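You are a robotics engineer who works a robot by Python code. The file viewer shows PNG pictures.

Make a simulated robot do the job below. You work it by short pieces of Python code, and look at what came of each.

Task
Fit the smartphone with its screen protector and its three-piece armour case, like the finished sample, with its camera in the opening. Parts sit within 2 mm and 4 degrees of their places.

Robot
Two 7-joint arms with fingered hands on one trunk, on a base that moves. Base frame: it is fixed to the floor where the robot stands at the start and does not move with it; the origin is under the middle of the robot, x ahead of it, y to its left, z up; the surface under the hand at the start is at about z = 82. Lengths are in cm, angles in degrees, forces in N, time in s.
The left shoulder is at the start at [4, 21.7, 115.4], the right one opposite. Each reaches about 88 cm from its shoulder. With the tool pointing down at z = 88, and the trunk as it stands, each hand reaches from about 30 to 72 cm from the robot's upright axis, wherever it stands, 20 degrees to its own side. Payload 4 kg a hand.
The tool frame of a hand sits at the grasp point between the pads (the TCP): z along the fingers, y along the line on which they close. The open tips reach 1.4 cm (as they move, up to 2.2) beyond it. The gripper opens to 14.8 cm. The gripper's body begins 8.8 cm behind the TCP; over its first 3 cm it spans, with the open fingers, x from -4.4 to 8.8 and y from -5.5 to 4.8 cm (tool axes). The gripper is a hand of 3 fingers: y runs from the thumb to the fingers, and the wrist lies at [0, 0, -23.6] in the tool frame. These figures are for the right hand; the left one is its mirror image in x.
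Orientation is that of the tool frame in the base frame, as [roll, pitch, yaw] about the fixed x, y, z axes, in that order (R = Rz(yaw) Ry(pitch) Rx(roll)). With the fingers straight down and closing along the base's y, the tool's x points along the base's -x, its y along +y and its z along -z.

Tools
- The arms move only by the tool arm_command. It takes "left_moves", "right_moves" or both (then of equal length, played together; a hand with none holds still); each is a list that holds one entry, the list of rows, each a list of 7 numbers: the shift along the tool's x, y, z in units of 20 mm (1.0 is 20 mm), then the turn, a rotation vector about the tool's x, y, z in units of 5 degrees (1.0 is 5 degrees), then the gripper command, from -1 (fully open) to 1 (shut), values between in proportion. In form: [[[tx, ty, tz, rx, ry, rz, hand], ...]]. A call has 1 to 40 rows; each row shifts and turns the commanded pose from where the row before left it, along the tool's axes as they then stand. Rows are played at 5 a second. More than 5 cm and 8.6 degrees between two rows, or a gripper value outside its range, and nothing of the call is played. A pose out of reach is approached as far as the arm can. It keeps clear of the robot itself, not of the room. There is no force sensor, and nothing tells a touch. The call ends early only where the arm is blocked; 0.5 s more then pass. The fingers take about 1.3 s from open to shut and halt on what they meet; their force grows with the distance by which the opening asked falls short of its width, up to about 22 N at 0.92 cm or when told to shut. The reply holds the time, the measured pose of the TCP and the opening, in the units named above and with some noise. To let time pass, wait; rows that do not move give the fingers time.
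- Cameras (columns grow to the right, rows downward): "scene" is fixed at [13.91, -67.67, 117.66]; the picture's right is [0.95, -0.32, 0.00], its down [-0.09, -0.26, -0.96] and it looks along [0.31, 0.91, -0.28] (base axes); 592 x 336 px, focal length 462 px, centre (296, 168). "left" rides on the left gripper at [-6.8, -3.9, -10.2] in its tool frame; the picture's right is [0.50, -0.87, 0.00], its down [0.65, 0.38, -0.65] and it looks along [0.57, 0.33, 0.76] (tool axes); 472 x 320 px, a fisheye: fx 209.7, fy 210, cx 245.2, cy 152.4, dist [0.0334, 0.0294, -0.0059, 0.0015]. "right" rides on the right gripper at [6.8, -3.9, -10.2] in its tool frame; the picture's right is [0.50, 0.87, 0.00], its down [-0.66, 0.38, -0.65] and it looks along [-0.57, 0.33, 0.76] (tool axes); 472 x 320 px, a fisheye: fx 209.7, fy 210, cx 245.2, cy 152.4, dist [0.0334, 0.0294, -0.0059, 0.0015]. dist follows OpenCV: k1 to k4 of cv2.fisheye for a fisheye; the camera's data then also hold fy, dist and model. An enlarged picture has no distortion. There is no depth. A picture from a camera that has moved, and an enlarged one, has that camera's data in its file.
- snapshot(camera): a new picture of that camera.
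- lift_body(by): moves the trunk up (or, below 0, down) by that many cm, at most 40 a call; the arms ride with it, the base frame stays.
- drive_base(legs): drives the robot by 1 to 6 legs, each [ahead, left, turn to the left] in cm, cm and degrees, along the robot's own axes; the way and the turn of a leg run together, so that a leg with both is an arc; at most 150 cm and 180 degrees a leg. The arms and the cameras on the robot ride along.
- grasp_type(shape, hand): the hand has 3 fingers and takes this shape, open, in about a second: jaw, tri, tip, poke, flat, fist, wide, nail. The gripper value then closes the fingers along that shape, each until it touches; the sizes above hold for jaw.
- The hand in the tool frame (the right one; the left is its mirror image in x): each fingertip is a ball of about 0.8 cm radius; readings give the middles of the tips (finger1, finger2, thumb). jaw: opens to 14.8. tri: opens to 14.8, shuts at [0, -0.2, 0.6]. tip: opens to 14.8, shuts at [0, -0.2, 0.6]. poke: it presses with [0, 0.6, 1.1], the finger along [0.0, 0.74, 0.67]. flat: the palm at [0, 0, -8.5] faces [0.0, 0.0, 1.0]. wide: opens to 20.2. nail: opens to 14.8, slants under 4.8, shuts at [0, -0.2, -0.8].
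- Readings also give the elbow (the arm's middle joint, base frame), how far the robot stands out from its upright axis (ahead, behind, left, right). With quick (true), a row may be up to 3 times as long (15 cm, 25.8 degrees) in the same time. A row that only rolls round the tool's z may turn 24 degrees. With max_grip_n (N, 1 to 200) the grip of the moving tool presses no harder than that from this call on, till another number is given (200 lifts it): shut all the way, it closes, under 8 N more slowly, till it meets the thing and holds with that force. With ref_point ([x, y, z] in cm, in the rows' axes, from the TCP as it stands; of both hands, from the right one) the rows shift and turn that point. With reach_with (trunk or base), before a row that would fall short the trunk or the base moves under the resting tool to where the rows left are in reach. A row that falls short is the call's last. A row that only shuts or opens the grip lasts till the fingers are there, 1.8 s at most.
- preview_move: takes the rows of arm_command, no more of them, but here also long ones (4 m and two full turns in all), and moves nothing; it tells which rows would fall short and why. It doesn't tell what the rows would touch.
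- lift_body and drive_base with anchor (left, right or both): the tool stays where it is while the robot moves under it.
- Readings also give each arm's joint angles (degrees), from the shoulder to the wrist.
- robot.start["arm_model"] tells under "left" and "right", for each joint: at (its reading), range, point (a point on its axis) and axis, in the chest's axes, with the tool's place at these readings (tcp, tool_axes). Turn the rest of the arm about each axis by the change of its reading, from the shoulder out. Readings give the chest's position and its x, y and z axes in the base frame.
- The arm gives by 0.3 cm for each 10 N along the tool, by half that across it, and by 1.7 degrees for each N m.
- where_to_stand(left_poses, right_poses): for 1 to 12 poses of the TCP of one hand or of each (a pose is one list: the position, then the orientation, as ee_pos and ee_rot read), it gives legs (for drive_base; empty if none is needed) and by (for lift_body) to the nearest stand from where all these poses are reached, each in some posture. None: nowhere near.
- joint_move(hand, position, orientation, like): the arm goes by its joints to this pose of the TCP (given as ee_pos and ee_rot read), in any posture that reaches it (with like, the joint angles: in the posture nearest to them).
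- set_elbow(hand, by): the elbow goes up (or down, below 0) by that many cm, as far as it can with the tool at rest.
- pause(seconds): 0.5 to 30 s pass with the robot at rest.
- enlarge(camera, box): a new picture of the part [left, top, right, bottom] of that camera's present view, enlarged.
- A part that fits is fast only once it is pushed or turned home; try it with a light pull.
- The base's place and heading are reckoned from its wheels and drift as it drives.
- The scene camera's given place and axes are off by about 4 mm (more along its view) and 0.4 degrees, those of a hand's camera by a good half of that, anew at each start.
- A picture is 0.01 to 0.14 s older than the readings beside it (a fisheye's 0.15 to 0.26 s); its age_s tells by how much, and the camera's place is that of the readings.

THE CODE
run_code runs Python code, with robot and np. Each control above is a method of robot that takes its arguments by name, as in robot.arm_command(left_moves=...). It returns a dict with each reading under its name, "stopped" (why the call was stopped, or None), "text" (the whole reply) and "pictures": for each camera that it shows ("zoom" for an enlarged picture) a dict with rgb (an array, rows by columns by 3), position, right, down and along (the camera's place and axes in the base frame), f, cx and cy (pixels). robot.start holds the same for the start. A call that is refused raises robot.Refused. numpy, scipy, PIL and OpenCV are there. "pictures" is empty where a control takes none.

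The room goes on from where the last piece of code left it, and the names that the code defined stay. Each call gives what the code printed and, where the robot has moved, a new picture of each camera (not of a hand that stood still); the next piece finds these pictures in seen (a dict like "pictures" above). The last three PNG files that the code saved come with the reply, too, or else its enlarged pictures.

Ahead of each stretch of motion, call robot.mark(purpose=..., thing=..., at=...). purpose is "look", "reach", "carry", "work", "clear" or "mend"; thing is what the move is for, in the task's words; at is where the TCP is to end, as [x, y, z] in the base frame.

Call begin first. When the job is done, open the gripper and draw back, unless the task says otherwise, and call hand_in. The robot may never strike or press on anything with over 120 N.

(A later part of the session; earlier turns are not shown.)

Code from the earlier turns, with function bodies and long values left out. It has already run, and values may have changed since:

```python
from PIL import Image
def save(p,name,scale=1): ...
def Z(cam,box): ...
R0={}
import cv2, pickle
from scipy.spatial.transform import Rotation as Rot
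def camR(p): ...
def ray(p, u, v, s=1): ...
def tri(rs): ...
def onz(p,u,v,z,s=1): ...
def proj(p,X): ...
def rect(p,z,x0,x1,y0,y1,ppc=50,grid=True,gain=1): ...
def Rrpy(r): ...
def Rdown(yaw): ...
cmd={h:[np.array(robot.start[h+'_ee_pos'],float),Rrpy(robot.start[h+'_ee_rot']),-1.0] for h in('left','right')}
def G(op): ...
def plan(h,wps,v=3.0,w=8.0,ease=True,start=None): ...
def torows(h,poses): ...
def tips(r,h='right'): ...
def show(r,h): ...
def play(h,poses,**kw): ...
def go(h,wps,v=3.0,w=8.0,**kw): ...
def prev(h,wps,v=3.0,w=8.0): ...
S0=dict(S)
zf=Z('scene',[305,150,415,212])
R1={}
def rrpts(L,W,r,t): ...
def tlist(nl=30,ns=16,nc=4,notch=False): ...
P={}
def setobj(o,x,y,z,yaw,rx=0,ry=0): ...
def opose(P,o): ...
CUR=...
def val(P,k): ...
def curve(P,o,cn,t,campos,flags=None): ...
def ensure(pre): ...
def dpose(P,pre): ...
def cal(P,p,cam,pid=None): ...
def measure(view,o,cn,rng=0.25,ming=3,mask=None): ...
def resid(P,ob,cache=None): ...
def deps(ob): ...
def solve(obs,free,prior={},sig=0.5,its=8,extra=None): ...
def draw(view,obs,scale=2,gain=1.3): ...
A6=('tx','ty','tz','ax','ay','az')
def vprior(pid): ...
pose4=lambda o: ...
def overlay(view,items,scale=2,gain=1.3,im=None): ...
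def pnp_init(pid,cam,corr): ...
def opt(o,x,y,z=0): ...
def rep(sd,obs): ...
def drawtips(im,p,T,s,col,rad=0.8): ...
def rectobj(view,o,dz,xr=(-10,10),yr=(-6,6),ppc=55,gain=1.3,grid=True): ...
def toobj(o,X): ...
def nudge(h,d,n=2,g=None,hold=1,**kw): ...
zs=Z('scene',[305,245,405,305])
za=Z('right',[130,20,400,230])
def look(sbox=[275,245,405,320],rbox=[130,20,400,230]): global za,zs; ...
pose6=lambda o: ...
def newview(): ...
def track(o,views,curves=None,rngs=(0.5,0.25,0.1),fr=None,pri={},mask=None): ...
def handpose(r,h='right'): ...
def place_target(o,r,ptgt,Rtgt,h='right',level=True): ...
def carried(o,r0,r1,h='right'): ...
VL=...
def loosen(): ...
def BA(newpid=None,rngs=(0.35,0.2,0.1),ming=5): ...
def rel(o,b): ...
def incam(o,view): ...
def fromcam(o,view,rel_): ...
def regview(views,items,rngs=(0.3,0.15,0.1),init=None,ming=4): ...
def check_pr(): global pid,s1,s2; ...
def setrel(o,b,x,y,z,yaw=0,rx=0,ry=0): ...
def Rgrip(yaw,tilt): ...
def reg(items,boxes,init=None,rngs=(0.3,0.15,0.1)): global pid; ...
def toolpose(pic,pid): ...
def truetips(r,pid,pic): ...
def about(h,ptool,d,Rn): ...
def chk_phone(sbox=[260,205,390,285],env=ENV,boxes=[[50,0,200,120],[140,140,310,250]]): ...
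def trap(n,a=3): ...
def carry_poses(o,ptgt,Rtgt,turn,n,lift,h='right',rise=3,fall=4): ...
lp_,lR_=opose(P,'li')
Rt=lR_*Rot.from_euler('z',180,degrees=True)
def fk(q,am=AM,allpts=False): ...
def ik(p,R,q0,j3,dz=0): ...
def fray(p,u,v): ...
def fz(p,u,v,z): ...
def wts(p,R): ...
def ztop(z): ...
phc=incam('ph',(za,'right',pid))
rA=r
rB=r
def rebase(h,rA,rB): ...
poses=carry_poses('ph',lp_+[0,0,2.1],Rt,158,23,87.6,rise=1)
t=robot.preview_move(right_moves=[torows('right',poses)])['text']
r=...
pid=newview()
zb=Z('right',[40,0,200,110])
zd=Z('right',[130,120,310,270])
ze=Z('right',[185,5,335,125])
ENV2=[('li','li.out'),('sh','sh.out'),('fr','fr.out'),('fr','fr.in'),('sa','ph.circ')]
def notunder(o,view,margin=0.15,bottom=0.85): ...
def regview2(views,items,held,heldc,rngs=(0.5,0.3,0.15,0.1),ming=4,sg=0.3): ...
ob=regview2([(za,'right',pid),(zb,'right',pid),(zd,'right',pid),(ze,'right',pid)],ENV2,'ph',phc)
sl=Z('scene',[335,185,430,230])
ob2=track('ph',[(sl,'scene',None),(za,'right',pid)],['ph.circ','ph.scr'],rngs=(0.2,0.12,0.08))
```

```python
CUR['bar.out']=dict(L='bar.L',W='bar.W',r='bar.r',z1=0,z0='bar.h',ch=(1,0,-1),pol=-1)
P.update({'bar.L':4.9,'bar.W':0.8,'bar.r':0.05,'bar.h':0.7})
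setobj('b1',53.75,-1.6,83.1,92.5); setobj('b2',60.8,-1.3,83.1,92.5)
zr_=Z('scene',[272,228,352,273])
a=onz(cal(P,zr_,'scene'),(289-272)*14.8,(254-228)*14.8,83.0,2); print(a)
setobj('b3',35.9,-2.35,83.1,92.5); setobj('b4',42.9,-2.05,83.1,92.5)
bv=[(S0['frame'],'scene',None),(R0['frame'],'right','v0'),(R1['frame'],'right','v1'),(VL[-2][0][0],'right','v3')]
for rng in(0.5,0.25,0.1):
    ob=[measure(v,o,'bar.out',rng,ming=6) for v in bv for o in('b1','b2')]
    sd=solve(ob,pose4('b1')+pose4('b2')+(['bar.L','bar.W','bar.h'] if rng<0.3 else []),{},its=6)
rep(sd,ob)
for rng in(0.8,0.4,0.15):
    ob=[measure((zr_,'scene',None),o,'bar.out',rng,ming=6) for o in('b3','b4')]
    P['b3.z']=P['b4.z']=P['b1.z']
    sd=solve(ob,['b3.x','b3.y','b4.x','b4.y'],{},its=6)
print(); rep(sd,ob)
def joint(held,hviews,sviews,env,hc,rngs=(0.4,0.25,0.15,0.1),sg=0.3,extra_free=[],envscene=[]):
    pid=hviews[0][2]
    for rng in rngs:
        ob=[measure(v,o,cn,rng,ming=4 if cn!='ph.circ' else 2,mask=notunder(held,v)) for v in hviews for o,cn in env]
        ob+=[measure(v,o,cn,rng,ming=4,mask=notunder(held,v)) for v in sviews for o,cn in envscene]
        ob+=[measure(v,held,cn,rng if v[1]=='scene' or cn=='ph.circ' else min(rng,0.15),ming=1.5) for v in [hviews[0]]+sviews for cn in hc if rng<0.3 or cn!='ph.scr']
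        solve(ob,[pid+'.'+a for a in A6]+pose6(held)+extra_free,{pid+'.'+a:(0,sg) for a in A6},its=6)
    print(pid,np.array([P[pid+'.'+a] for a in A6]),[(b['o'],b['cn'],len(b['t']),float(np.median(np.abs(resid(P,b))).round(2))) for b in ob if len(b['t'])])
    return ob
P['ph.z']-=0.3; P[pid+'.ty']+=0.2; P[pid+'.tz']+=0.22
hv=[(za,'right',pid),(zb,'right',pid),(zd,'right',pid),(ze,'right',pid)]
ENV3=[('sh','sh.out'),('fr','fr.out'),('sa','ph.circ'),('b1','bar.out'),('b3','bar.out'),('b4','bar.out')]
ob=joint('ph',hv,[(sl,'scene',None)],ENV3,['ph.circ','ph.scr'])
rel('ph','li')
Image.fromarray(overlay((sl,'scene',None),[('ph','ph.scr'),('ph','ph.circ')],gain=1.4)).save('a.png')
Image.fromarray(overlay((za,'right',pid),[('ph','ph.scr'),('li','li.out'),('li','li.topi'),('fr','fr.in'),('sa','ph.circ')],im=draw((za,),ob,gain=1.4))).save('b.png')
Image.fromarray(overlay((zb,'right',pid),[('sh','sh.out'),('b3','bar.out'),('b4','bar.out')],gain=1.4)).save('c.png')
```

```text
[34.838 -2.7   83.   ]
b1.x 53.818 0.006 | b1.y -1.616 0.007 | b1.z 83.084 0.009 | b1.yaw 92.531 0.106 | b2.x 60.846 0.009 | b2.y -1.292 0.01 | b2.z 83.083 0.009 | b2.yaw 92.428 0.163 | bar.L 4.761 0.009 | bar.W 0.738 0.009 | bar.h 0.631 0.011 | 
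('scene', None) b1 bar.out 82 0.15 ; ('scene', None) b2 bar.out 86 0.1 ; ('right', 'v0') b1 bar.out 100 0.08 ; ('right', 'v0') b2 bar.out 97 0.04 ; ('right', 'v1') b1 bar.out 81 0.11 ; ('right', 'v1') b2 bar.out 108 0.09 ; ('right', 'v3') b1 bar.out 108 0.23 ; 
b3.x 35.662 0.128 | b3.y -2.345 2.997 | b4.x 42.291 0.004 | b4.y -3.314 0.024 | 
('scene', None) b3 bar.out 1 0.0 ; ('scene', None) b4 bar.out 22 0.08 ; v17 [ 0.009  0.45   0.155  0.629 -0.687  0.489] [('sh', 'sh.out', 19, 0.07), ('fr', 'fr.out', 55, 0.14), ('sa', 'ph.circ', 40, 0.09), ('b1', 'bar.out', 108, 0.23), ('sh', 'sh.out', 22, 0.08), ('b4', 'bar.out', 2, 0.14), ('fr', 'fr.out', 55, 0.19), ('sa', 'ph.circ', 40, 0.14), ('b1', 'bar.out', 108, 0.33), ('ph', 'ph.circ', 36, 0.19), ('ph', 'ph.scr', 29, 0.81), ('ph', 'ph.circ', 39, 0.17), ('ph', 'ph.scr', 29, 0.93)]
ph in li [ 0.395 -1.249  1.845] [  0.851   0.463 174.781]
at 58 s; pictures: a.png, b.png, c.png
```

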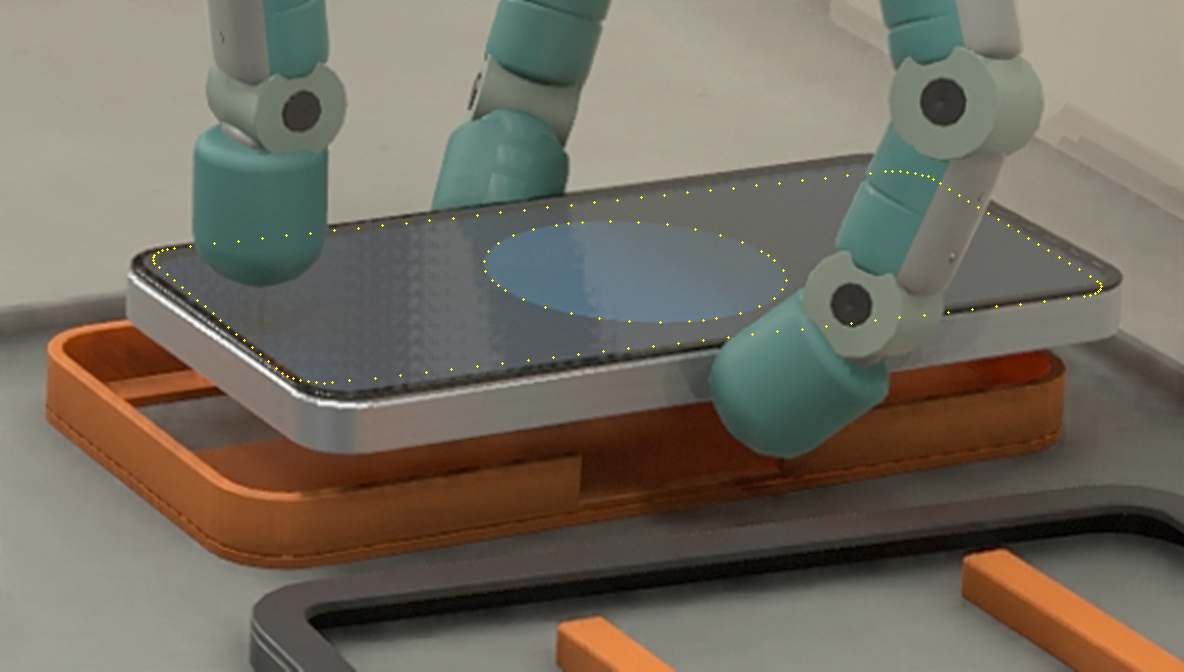

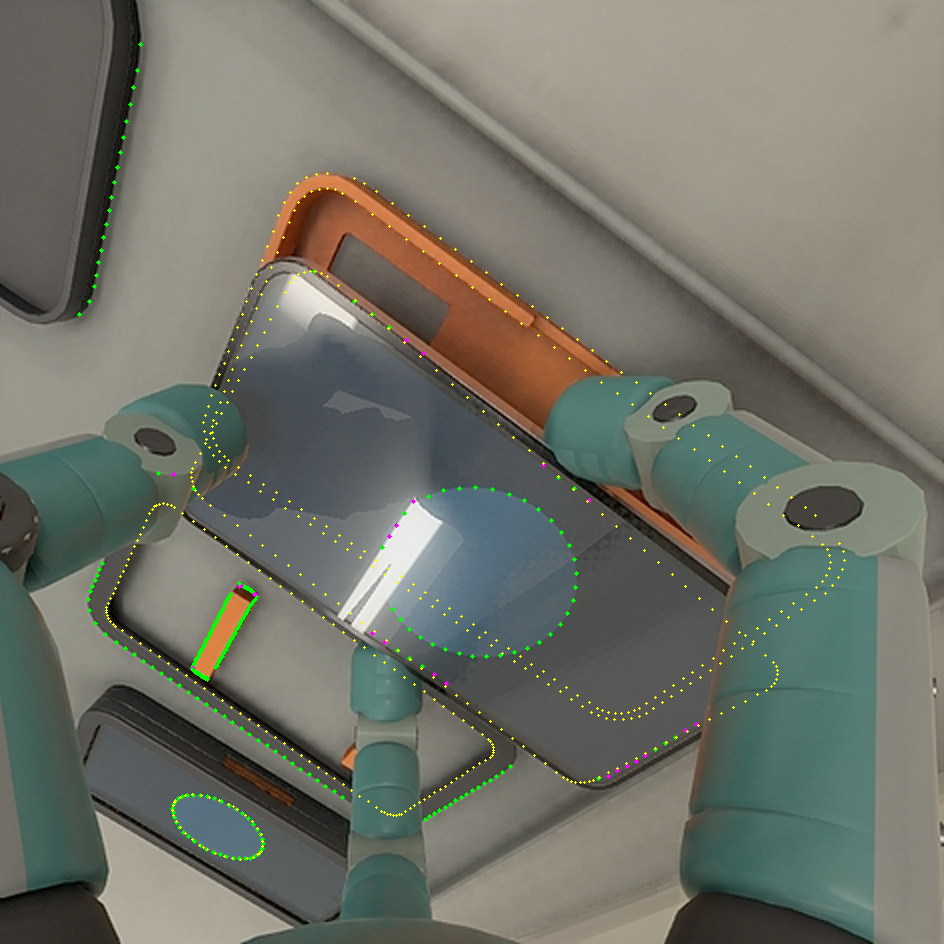

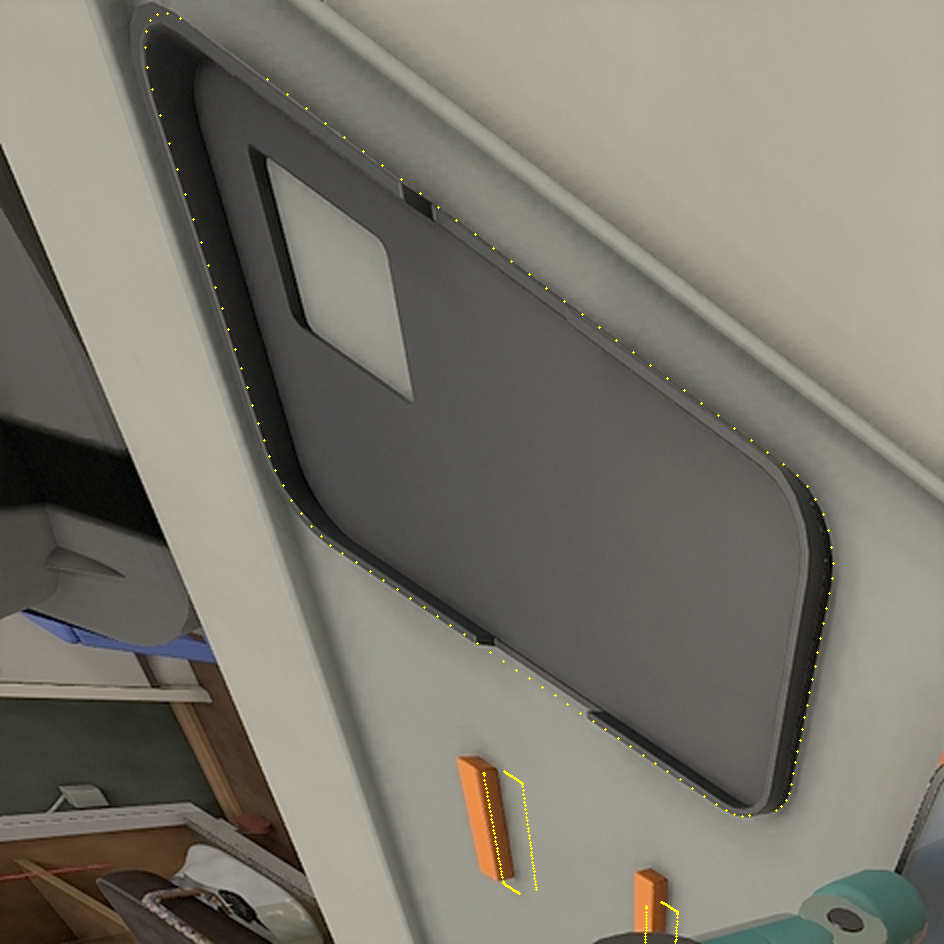

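```python
setobj('b3',34.85,-2.65,83.084,92.5); setobj('b4',41.87,-2.35,83.084,92.5)
for rng in(0.6,0.3,0.12):
    ob=[measure((zr_,'scene',None),o,'bar.out',rng,ming=6) for o in('b3','b4')]
    sd=solve(ob,['b3.x','b3.y','b4.x','b4.y'],{},its=6)
rep(sd,ob); print()
def joint(held,hc0,hviews,sviews,env,hc,rngs=(0.4,0.25,0.15,0.1),sg=0.5,extra_free=[],envscene=[],sp=0.08,sr=0.3,bottom=0.85):
    pid=hviews[0][2]
    def extra(P):
        a,A=incam(held,hviews[0]); return np.r_[(a-hc0[0])/sp,np.degrees((A*hc0[1].inv()).as_rotvec())/sr]
    fromcam(held,hviews[0],hc0)
    for rng in rngs:
        ob=[measure(v,o,cn,rng,ming=4 if cn!='ph.circ' else 2,mask=notunder(held,v,bottom=bottom)) for v in hviews for o,cn in env]
        ob+=[measure(v,o,cn,rng,ming=4,mask=notunder(held,v,bottom=bottom)) for v in sviews for o,cn in envscene]
        ob+=[measure(v,held,cn,rng if v[1]=='scene' or cn=='ph.circ' else min(rng,0.15),ming=1.5) for v in [hviews[0]]+sviews for cn in hc if rng<0.2 or cn!='ph.scr']
        solve(ob,[pid+'.'+a for a in A6]+pose6(held)+extra_free,{pid+'.'+a:(0,sg) for a in A6},its=6,extra=extra)
    print(pid,np.array([P[pid+'.'+a] for a in A6]),extra(P).round(1),[(b['o'],b['cn'],len(b['t']),float(np.median(np.abs(resid(P,b))).round(2))) for b in ob if len(b['t'])])
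    return ob
ob=joint('ph',phc,hv,[(sl,'scene',None)],ENV3+[('li','li.out')],['ph.circ','ph.scr'])
rel('ph','li')
Image.fromarray(overlay((sl,'scene',None),[('ph','ph.scr'),('ph','ph.circ')],gain=1.4)).save('a.png')
Image.fromarray(overlay((za,'right',pid),[('ph','ph.scr'),('li','li.out'),('li','li.topi'),('fr','fr.in'),('sa','ph.circ')],im=draw((za,),ob,gain=1.4))).save('b.png')
Image.fromarray(overlay((ze,'right',pid),[('li','li.out'),('li','li.topi'),('ph','ph.scr')],im=draw((ze,),ob,gain=1.4))).save('c.png')
```

```text
b3.x 34.722 0.003 | b3.y -2.467 0.008 | b4.x 41.754 0.004 | b4.y -2.159 0.008 | 
('scene', None) b3 bar.out 108 0.18 ; ('scene', None) b4 bar.out 108 0.07 ; 
v17 [-0.038  0.419  0.138  0.55  -0.544  0.547] [ 1.9  0.7  2.3 -3.5  0.5 -0.1] [('sh', 'sh.out', 19, 0.12), ('fr', 'fr.out', 56, 0.06), ('sa', 'ph.circ', 40, 0.1), ('b1', 'bar.out', 108, 0.22), ('li', 'li.out', 16, 0.31), ('sh', 'sh.out', 22, 0.15), ('b3', 'bar.out', 108, 0.39), ('b4', 'bar.out', 58, 0.12), ('fr', 'fr.out', 56, 0.11), ('sa', 'ph.circ', 40, 0.12), ('b1', 'bar.out', 108, 0.35), ('li', 'li.out', 17, 0.12), ('ph', 'ph.circ', 39, 0.26), ('ph', 'ph.scr', 74, 0.31), ('ph', 'ph.circ', 39, 0.32), ('ph', 'ph.scr', 69, 0.3)]
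ph in li [ 0.387 -1.259  1.854] [  0.909   0.184 179.392]
at 58 s; pictures: a.png, b.png, c.png
```

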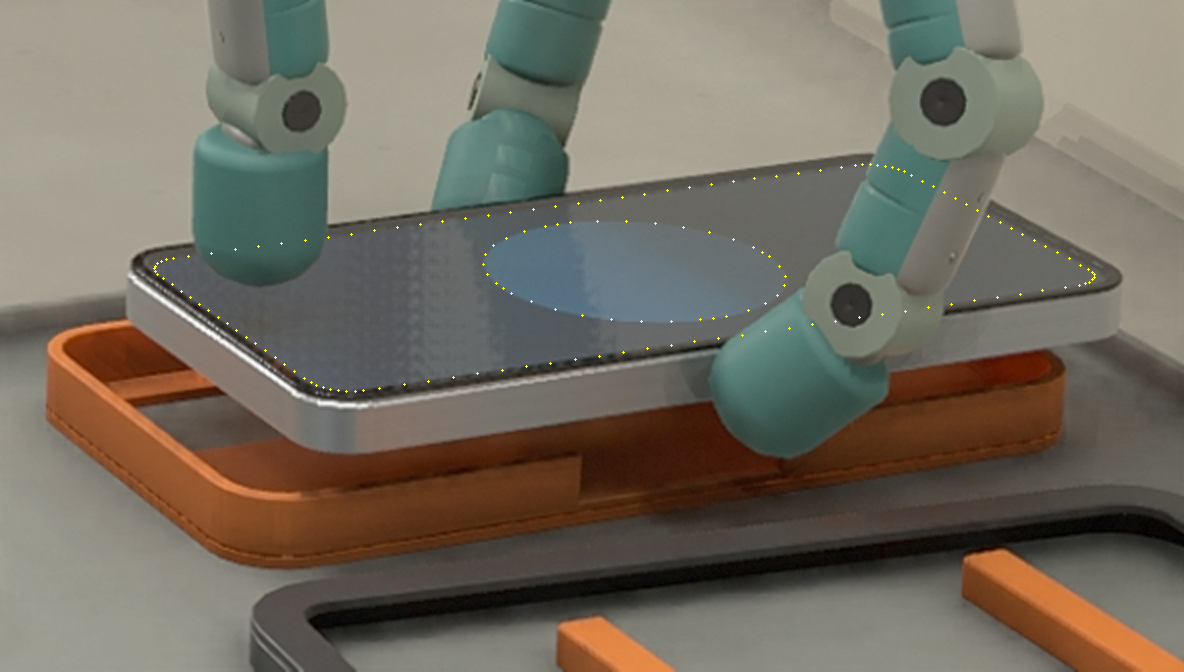

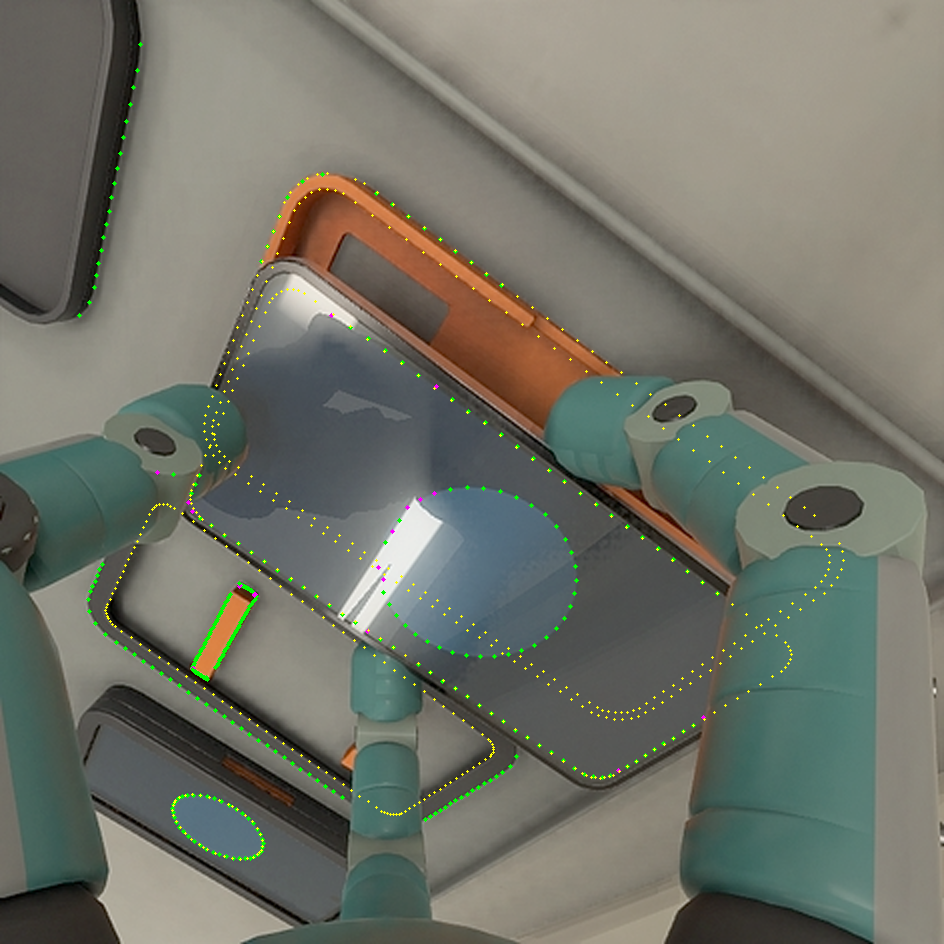

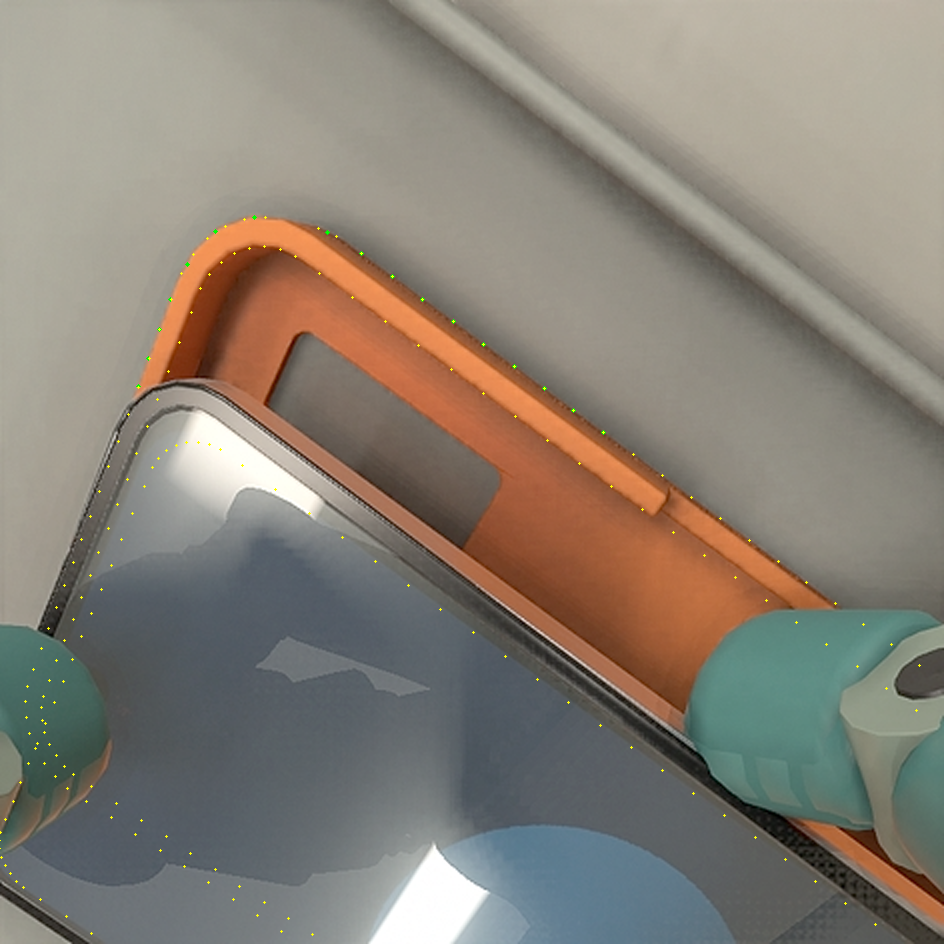

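```python
def correct(o,b,tgt,yawtgt=0,gain_tilt=0.5,h='right'):
    """command that takes object o to position tgt (in b's frame) and yaw; tilt partly corrected"""
    p,R=opose(P,o); q,Q=opose(P,b); Rt_=Q*Rot.from_euler('z',yawtgt,degrees=True); rv=(Rt_*R.inv()).as_rotvec(); rv[:2]*=gain_tilt
    D=Rot.from_rotvec(rv); pt=q+Q.apply(tgt); print('turn',np.degrees(rv),'shift',pt-p)
    return pt+D.apply(cmd[h][0]-p),D*cmd[h][1]
tp,tR=correct('ph','li',[0,0,1.15],180)
phc2=incam('ph',(za,'right',pid))
r=go('right',[(tp+[0,0,0.6],tR,None,3),(tp,None,None,2),(None,None,None,2)])
def chk_li(hc0):
    global pid,za,zb,zd,ze,sl,ob,zf
    old=pid; pid=newview()
    for a in A6: P[pid+'.'+a]=P[old+'.'+a]
    za=Z('right',[130,20,400,230]); zb=Z('right',[40,0,200,110]); zd=Z('right',[130,120,310,270]); ze=Z('right',[180,15,280,115]); sl=Z('scene',[335,185,430,230])
    hv=[(za,'right',pid),(zb,'right',pid),(zd,'right',pid),(ze,'right',pid)]
    ob=joint('ph',hc0,hv,[(sl,'scene',None)],ENV3+[('li','li.out')],['ph.circ','ph.scr'])
    rel('ph','li'); print(toobj('li',truetips(r,pid,za)))
    Image.fromarray(overlay((sl,'scene',None),[('ph','ph.circ')],gain=1.4)).save('a.png')
    Image.fromarray(overlay((za,'right',pid),[('ph','ph.scr'),('li','li.out')],im=draw((za,),ob,gain=1.4))).save('b.png')
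    Image.fromarray(overlay((ze,'right',pid),[('li','li.out'),('ph','ph.scr')],gain=1.4)).save('c.png')
chk_li(phc2)
```

```text
turn [0.451 0.109 0.61 ] shift [-0.441  1.241 -0.704]
right t 59.9 stopped None pos [55.59, 9.78, 85.48] rot [-163.3, 0.1, 93.5] err [ 0.09 -0.19  0.06] [-0.1 -0.   0.2] open 7.33 
  tips [[4.0, 2.33, 0.57], [-3.97, 2.35, 0.56], [-0.04, -4.35, 0.5]] J [92.2, 14.8, -114.3, 49.9, -91.4, 101.6, -163.6]
v18 [-0.047  0.321  0.208 -0.039 -0.218  0.419] [-0.6 -0.3 -0.9  1.3 -0.5  0.1] [('sh', 'sh.out', 20, 0.18), ('fr', 'fr.out', 84, 0.07), ('sa', 'ph.circ', 40, 0.11), ('b1', 'bar.out', 108, 0.11), ('li', 'li.out', 13, 0.21), ('sh', 'sh.out', 21, 0.17), ('b3', 'bar.out', 108, 0.27), ('b4', 'bar.out', 39, 0.22), ('fr', 'fr.out', 84, 0.12), ('sa', 'ph.circ', 40, 0.08), ('b1', 'bar.out', 108, 0.27), ('li', 'li.out', 13, 0.12), ('ph', 'ph.circ', 39, 0.18), ('ph', 'ph.scr', 79, 0.21), ('ph', 'ph.circ', 40, 0.14), ('ph', 'ph.scr', 61, 0.26)]
ph in li [0.082 0.137 1.203] [   0.223    0.268 -179.766]
[[-0.03   4.109  0.8  ]
 [ 0.096 -3.86   0.818]
 [-6.355 -0.01   2.793]]
at 60 s; pictures: scene, right, a.png, b.png, c.png
```

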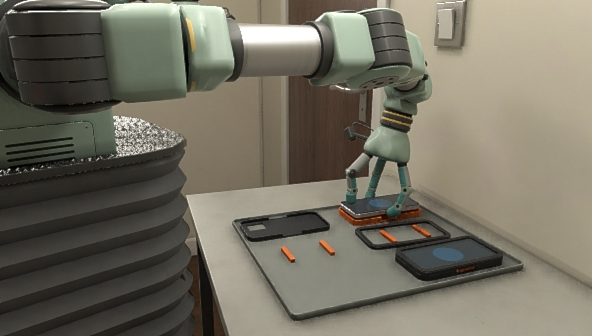

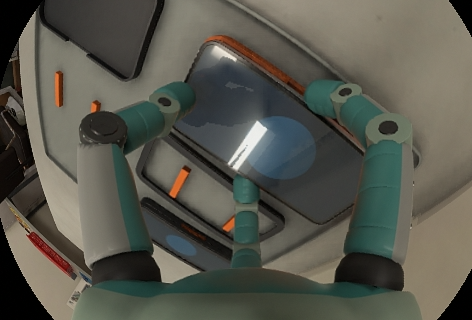

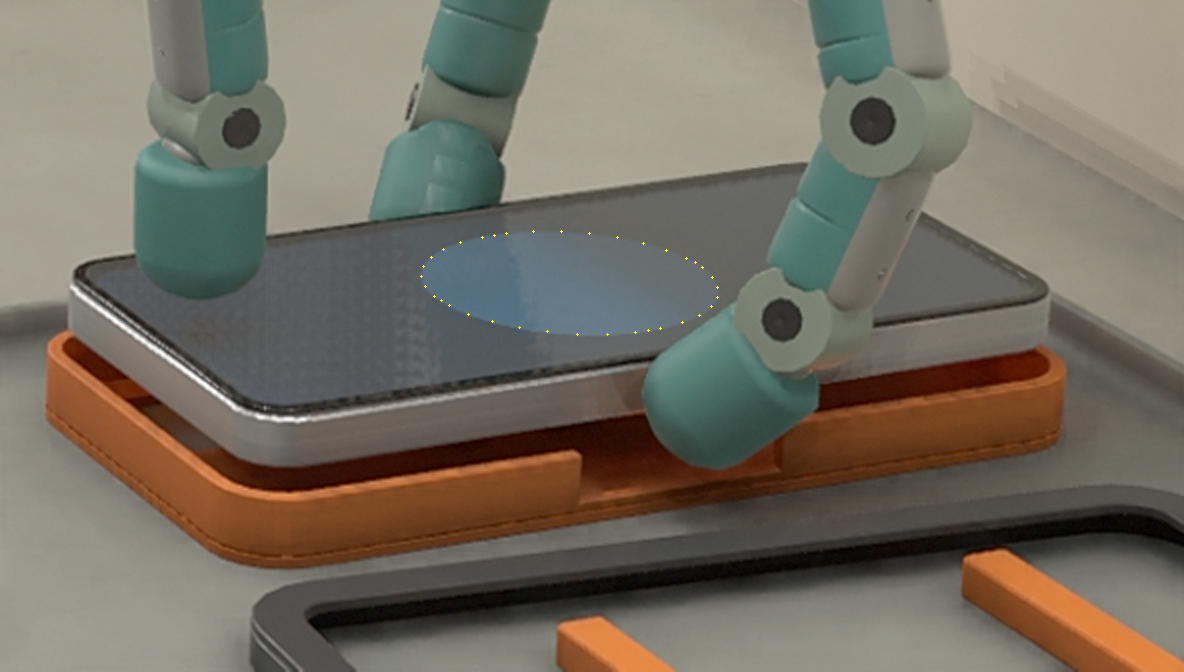

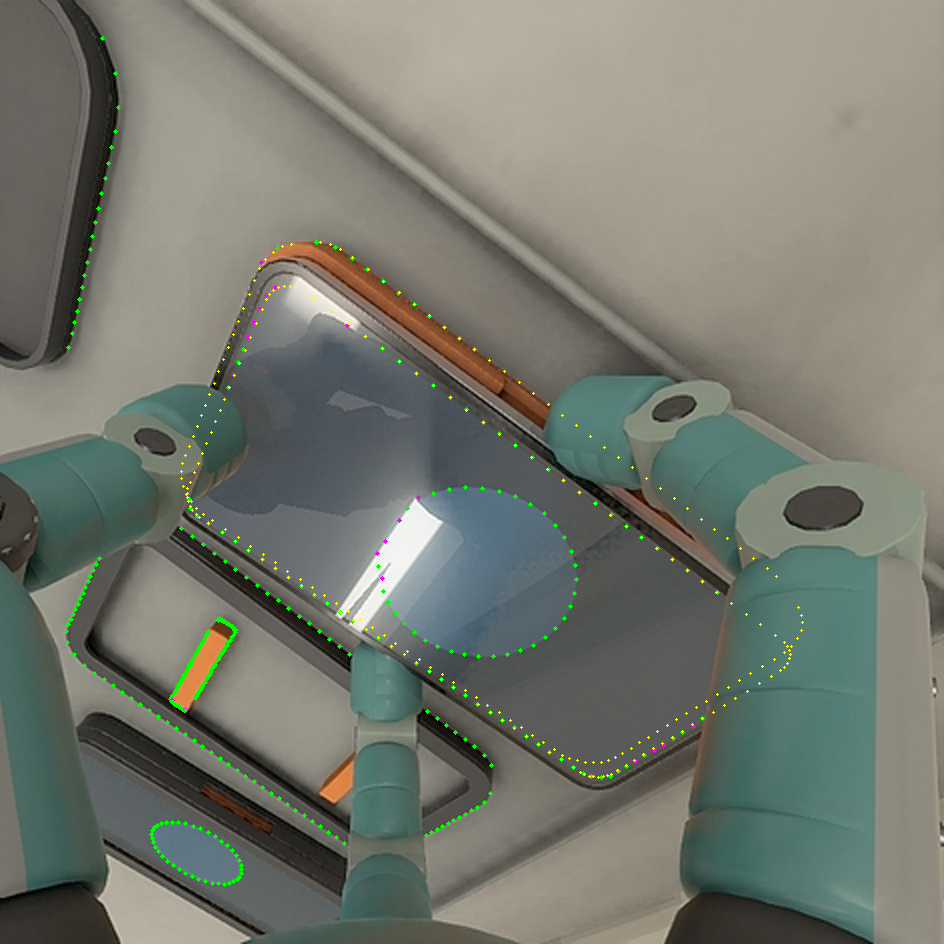

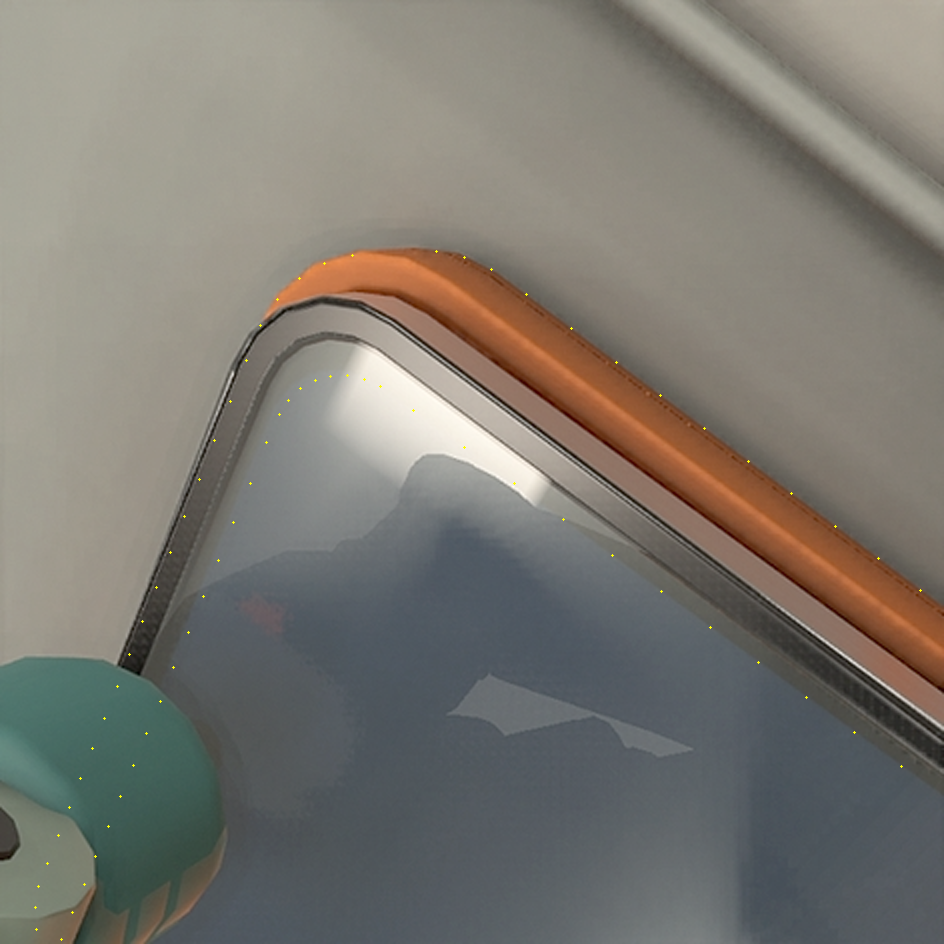

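```python
tp,tR=correct('ph','li',[0,0,0.97],180)
phc2=incam('ph',(za,'right',pid))
r=go('right',[(tp,tR,None,2),(None,None,None,2)])
chk_li(phc2)
```

```text
turn [ 0.105  0.139 -0.234] shift [-0.076 -0.14  -0.233]
right t 60.7 stopped None pos [55.59, 9.61, 85.29] rot [-163.3, 0.1, 93.5] err [ 0.16 -0.23  0.09] [-0.2 -0.2  0.5] open 7.33 
  tips [[4.0, 2.33, 0.57], [-3.97, 2.35, 0.56], [-0.04, -4.35, 0.5]] J [91.9, 14.8, -114.3, 49.9, -91.5, 101.3, -163.6]
v19 [ 0.025  0.331  0.374  0.146 -0.31   0.273] [-0.1  0.1 -0.4 -0.   0.3  0. ] [('sh', 'sh.out', 20, 0.13), ('fr', 'fr.out', 85, 0.06), ('sa', 'ph.circ', 40, 0.11), ('b1', 'bar.out', 108, 0.15), ('li', 'li.out', 13, 0.15), ('sh', 'sh.out', 21, 0.14), ('b3', 'bar.out', 108, 0.29), ('b4', 'bar.out', 38, 0.17), ('fr', 'fr.out', 84, 0.12), ('sa', 'ph.circ', 40, 0.08), ('b1', 'bar.out', 108, 0.21), ('li', 'li.out', 13, 0.09), ('ph', 'ph.circ', 40, 0.19), ('ph', 'ph.scr', 81, 0.21), ('ph', 'ph.circ', 40, 0.18), ('ph', 'ph.scr', 69, 0.23)]
ph in li [0.052 0.076 0.931] [   0.199    0.211 -179.723]
[[-0.056  4.035  0.496]
 [ 0.069 -3.934  0.517]
 [-6.377 -0.083  2.506]]
at 61 s; pictures: scene, a.png, b.png, c.png
```

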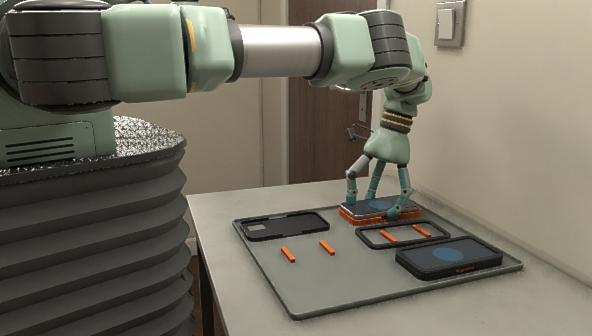

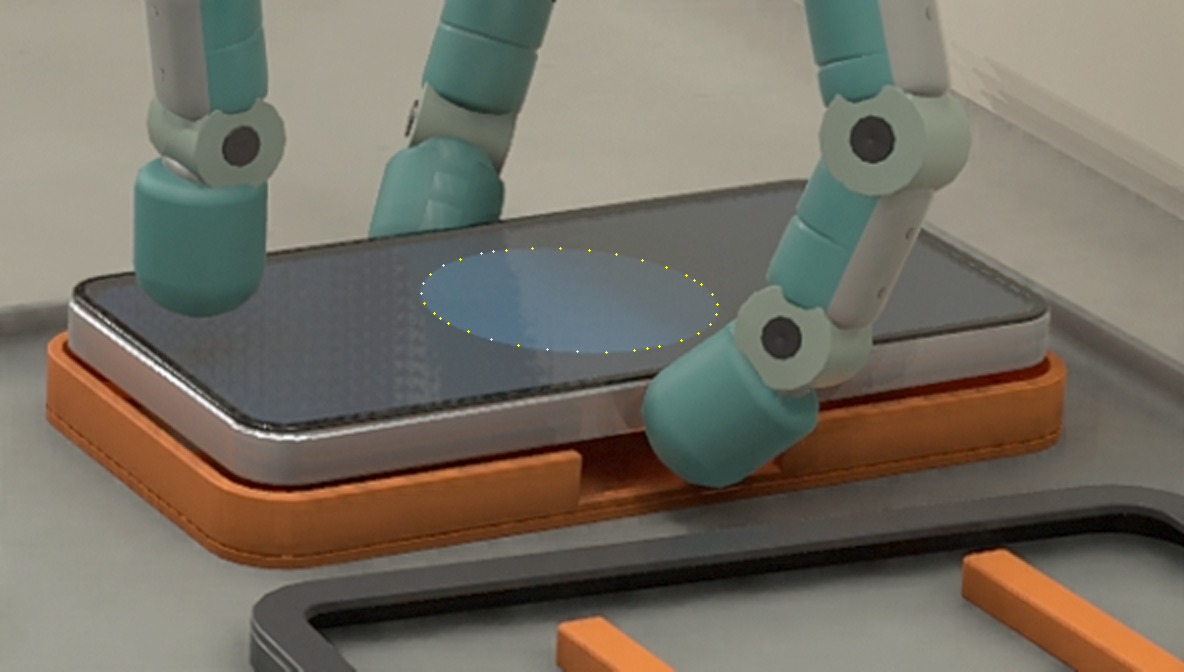

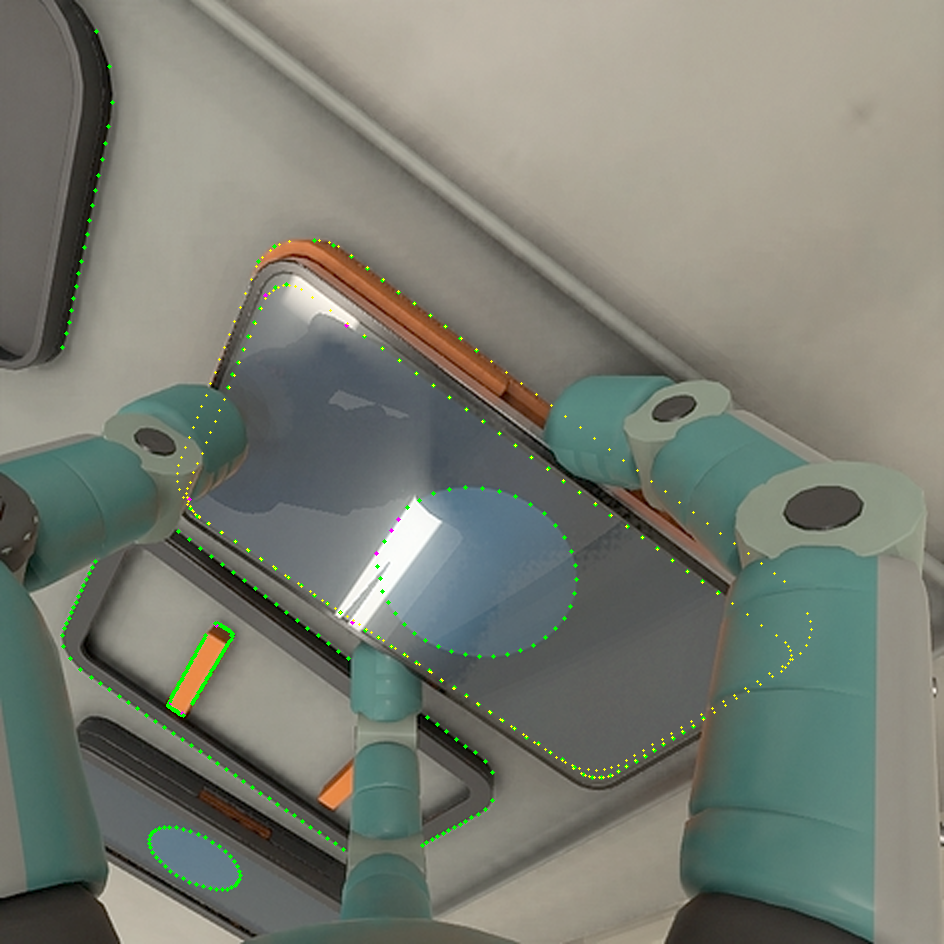

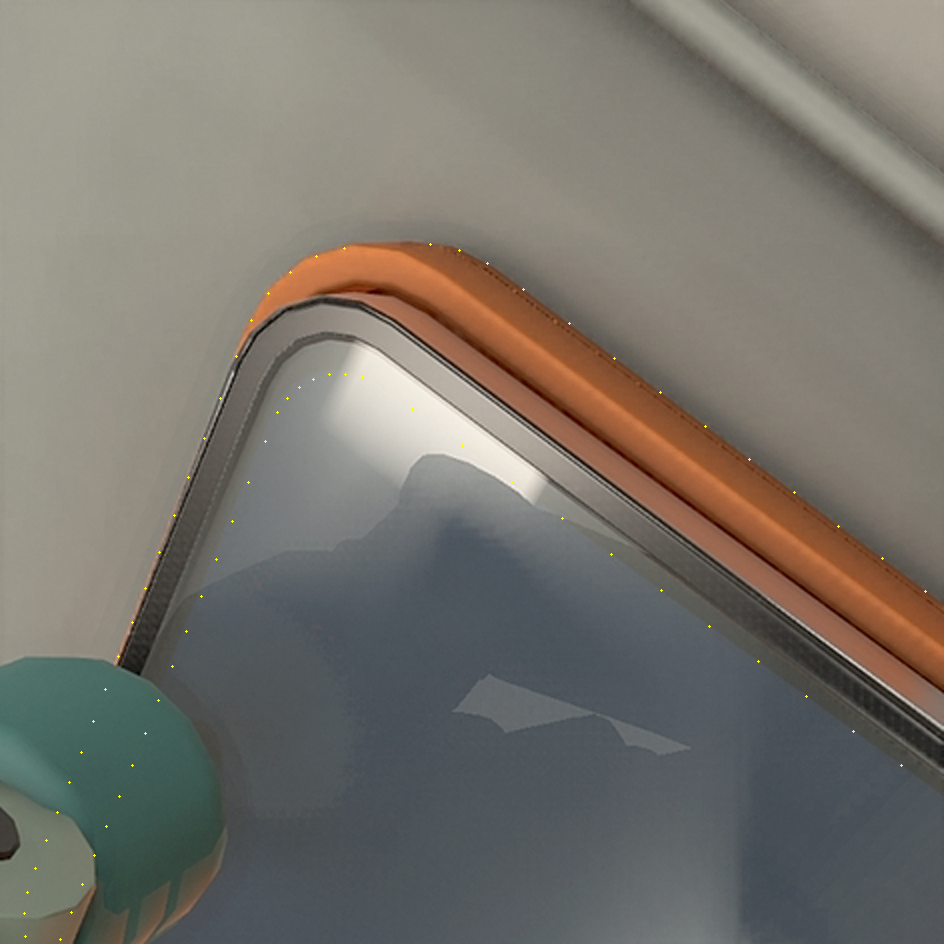

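```python
phc2=incam('ph',(za,'right',pid)); c0=cmd['right'][0]
r=go('right',[(c0+[-0.05,-0.08,-0.02],None,None,1),(None,None,None,1),(c0+[-0.05,-0.08,-0.47],None,None,3),(None,None,None,2)])
chk_li(phc2)
```

```text
right t 62.2 stopped None pos [55.68, 9.61, 85.04] rot [-163.4, 0.0, 93.5] err [ 0.3  -0.15  0.31] [-0.1 -0.3  0.5] open 7.33 
  tips [[4.0, 2.33, 0.57], [-3.97, 2.35, 0.56], [-0.04, -4.35, 0.5]] J [91.7, 15.1, -114.2, 50.3, -91.5, 100.8, -163.3]
v20 [ 0.055  0.321  0.256  0.176 -0.33   0.165] [ 0.   0.   0.2  1.3 -1.5 -1.4] [('sh', 'sh.out', 20, 0.08), ('fr', 'fr.out', 86, 0.21), ('sa', 'ph.circ', 40, 0.15), ('b1', 'bar.out', 108, 0.17), ('li', 'li.out', 13, 0.24), ('sh', 'sh.out', 21, 0.11), ('b3', 'bar.out', 107, 0.52), ('b4', 'bar.out', 38, 0.32), ('fr', 'fr.out', 84, 0.41), ('sa', 'ph.circ', 40, 0.11), ('b1', 'bar.out', 108, 0.15), ('li', 'li.out', 13, 0.65), ('ph', 'ph.circ', 40, 0.15), ('ph', 'ph.scr', 80, 0.2), ('ph', 'ph.circ', 40, 0.21), ('ph', 'ph.scr', 72, 0.24)]
ph in li [ 0.037 -0.033  0.696] [   0.075   -0.417 -179.764]
[[-0.071  3.939  0.282]
 [ 0.049 -4.03   0.292]
 [-6.398 -0.178  2.275]]
at 62 s; pictures: scene, a.png, b.png, c.png
```

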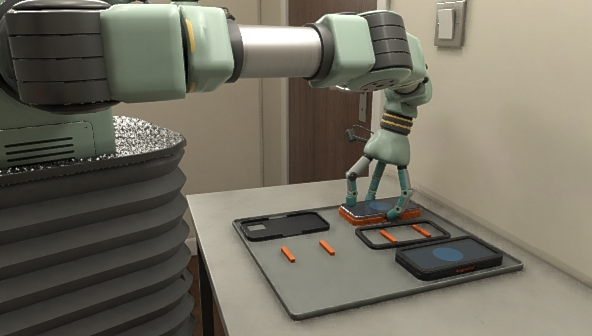

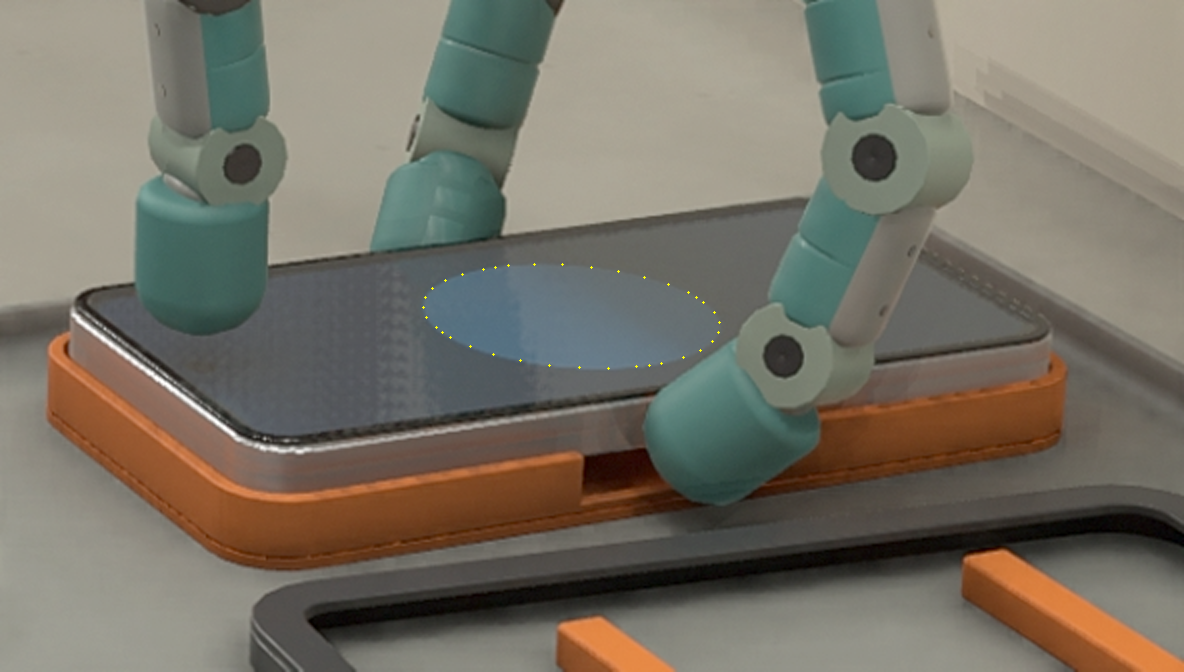

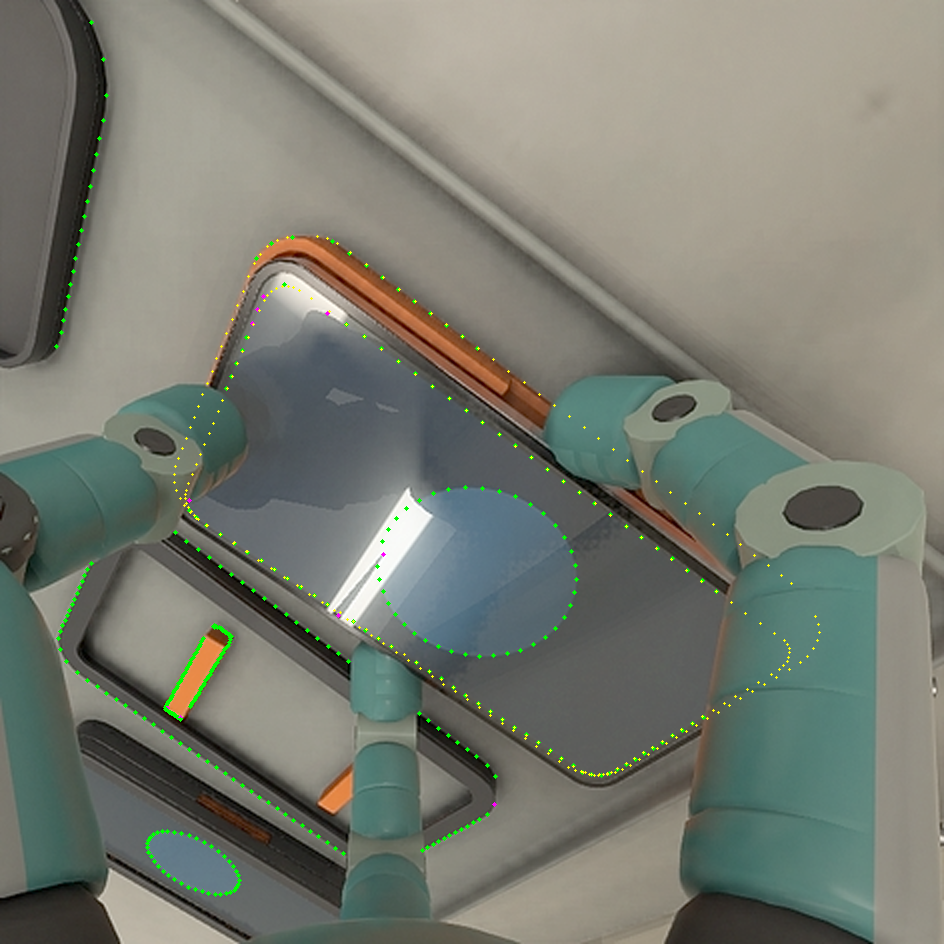

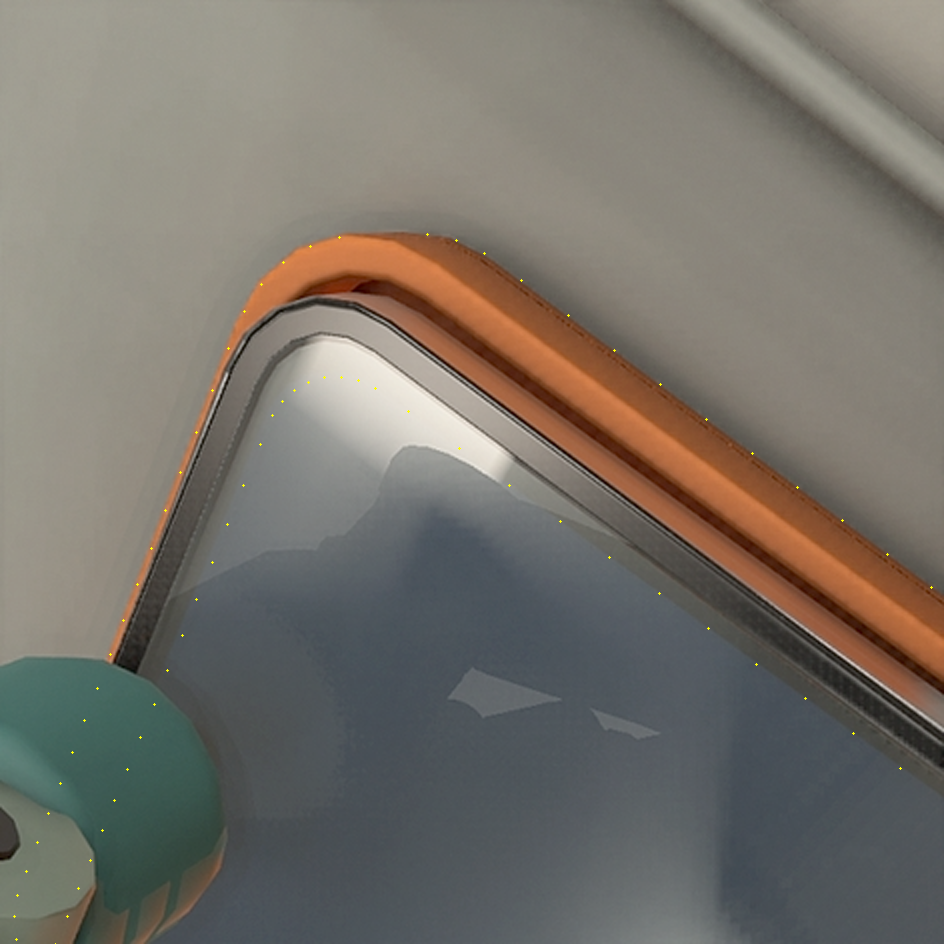

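```python
ob=track('li',[(sl,'scene',None),(za,'right',pid),(ze,'right',pid)],['li.out'],rngs=(0.12,0.08),fr=['li.x','li.y','li.yaw'],mask=None)
rel('ph','li')
c1=Z('scene',[337,198,377,226]); c2=Z('scene',[380,196,428,226]); c3=Z('right',[280,80,360,160])
save(c1,'a.png',2); save(c2,'b.png',2); Image.fromarray(overlay((c3,'right',pid),[],gain=1.5)).save('c.png')
```

```text
li {'x': (57.881, 0.002), 'y': (9.317, 0.005), 'yaw': (2.594, 0.062)} [(46, 0.41), (23, 0.29), (22, 0.12)]
ph in li [ 0.054 -0.03   0.696] [   0.075   -0.417 -179.853]
at 62 s; pictures: a.png, b.png, c.png
```

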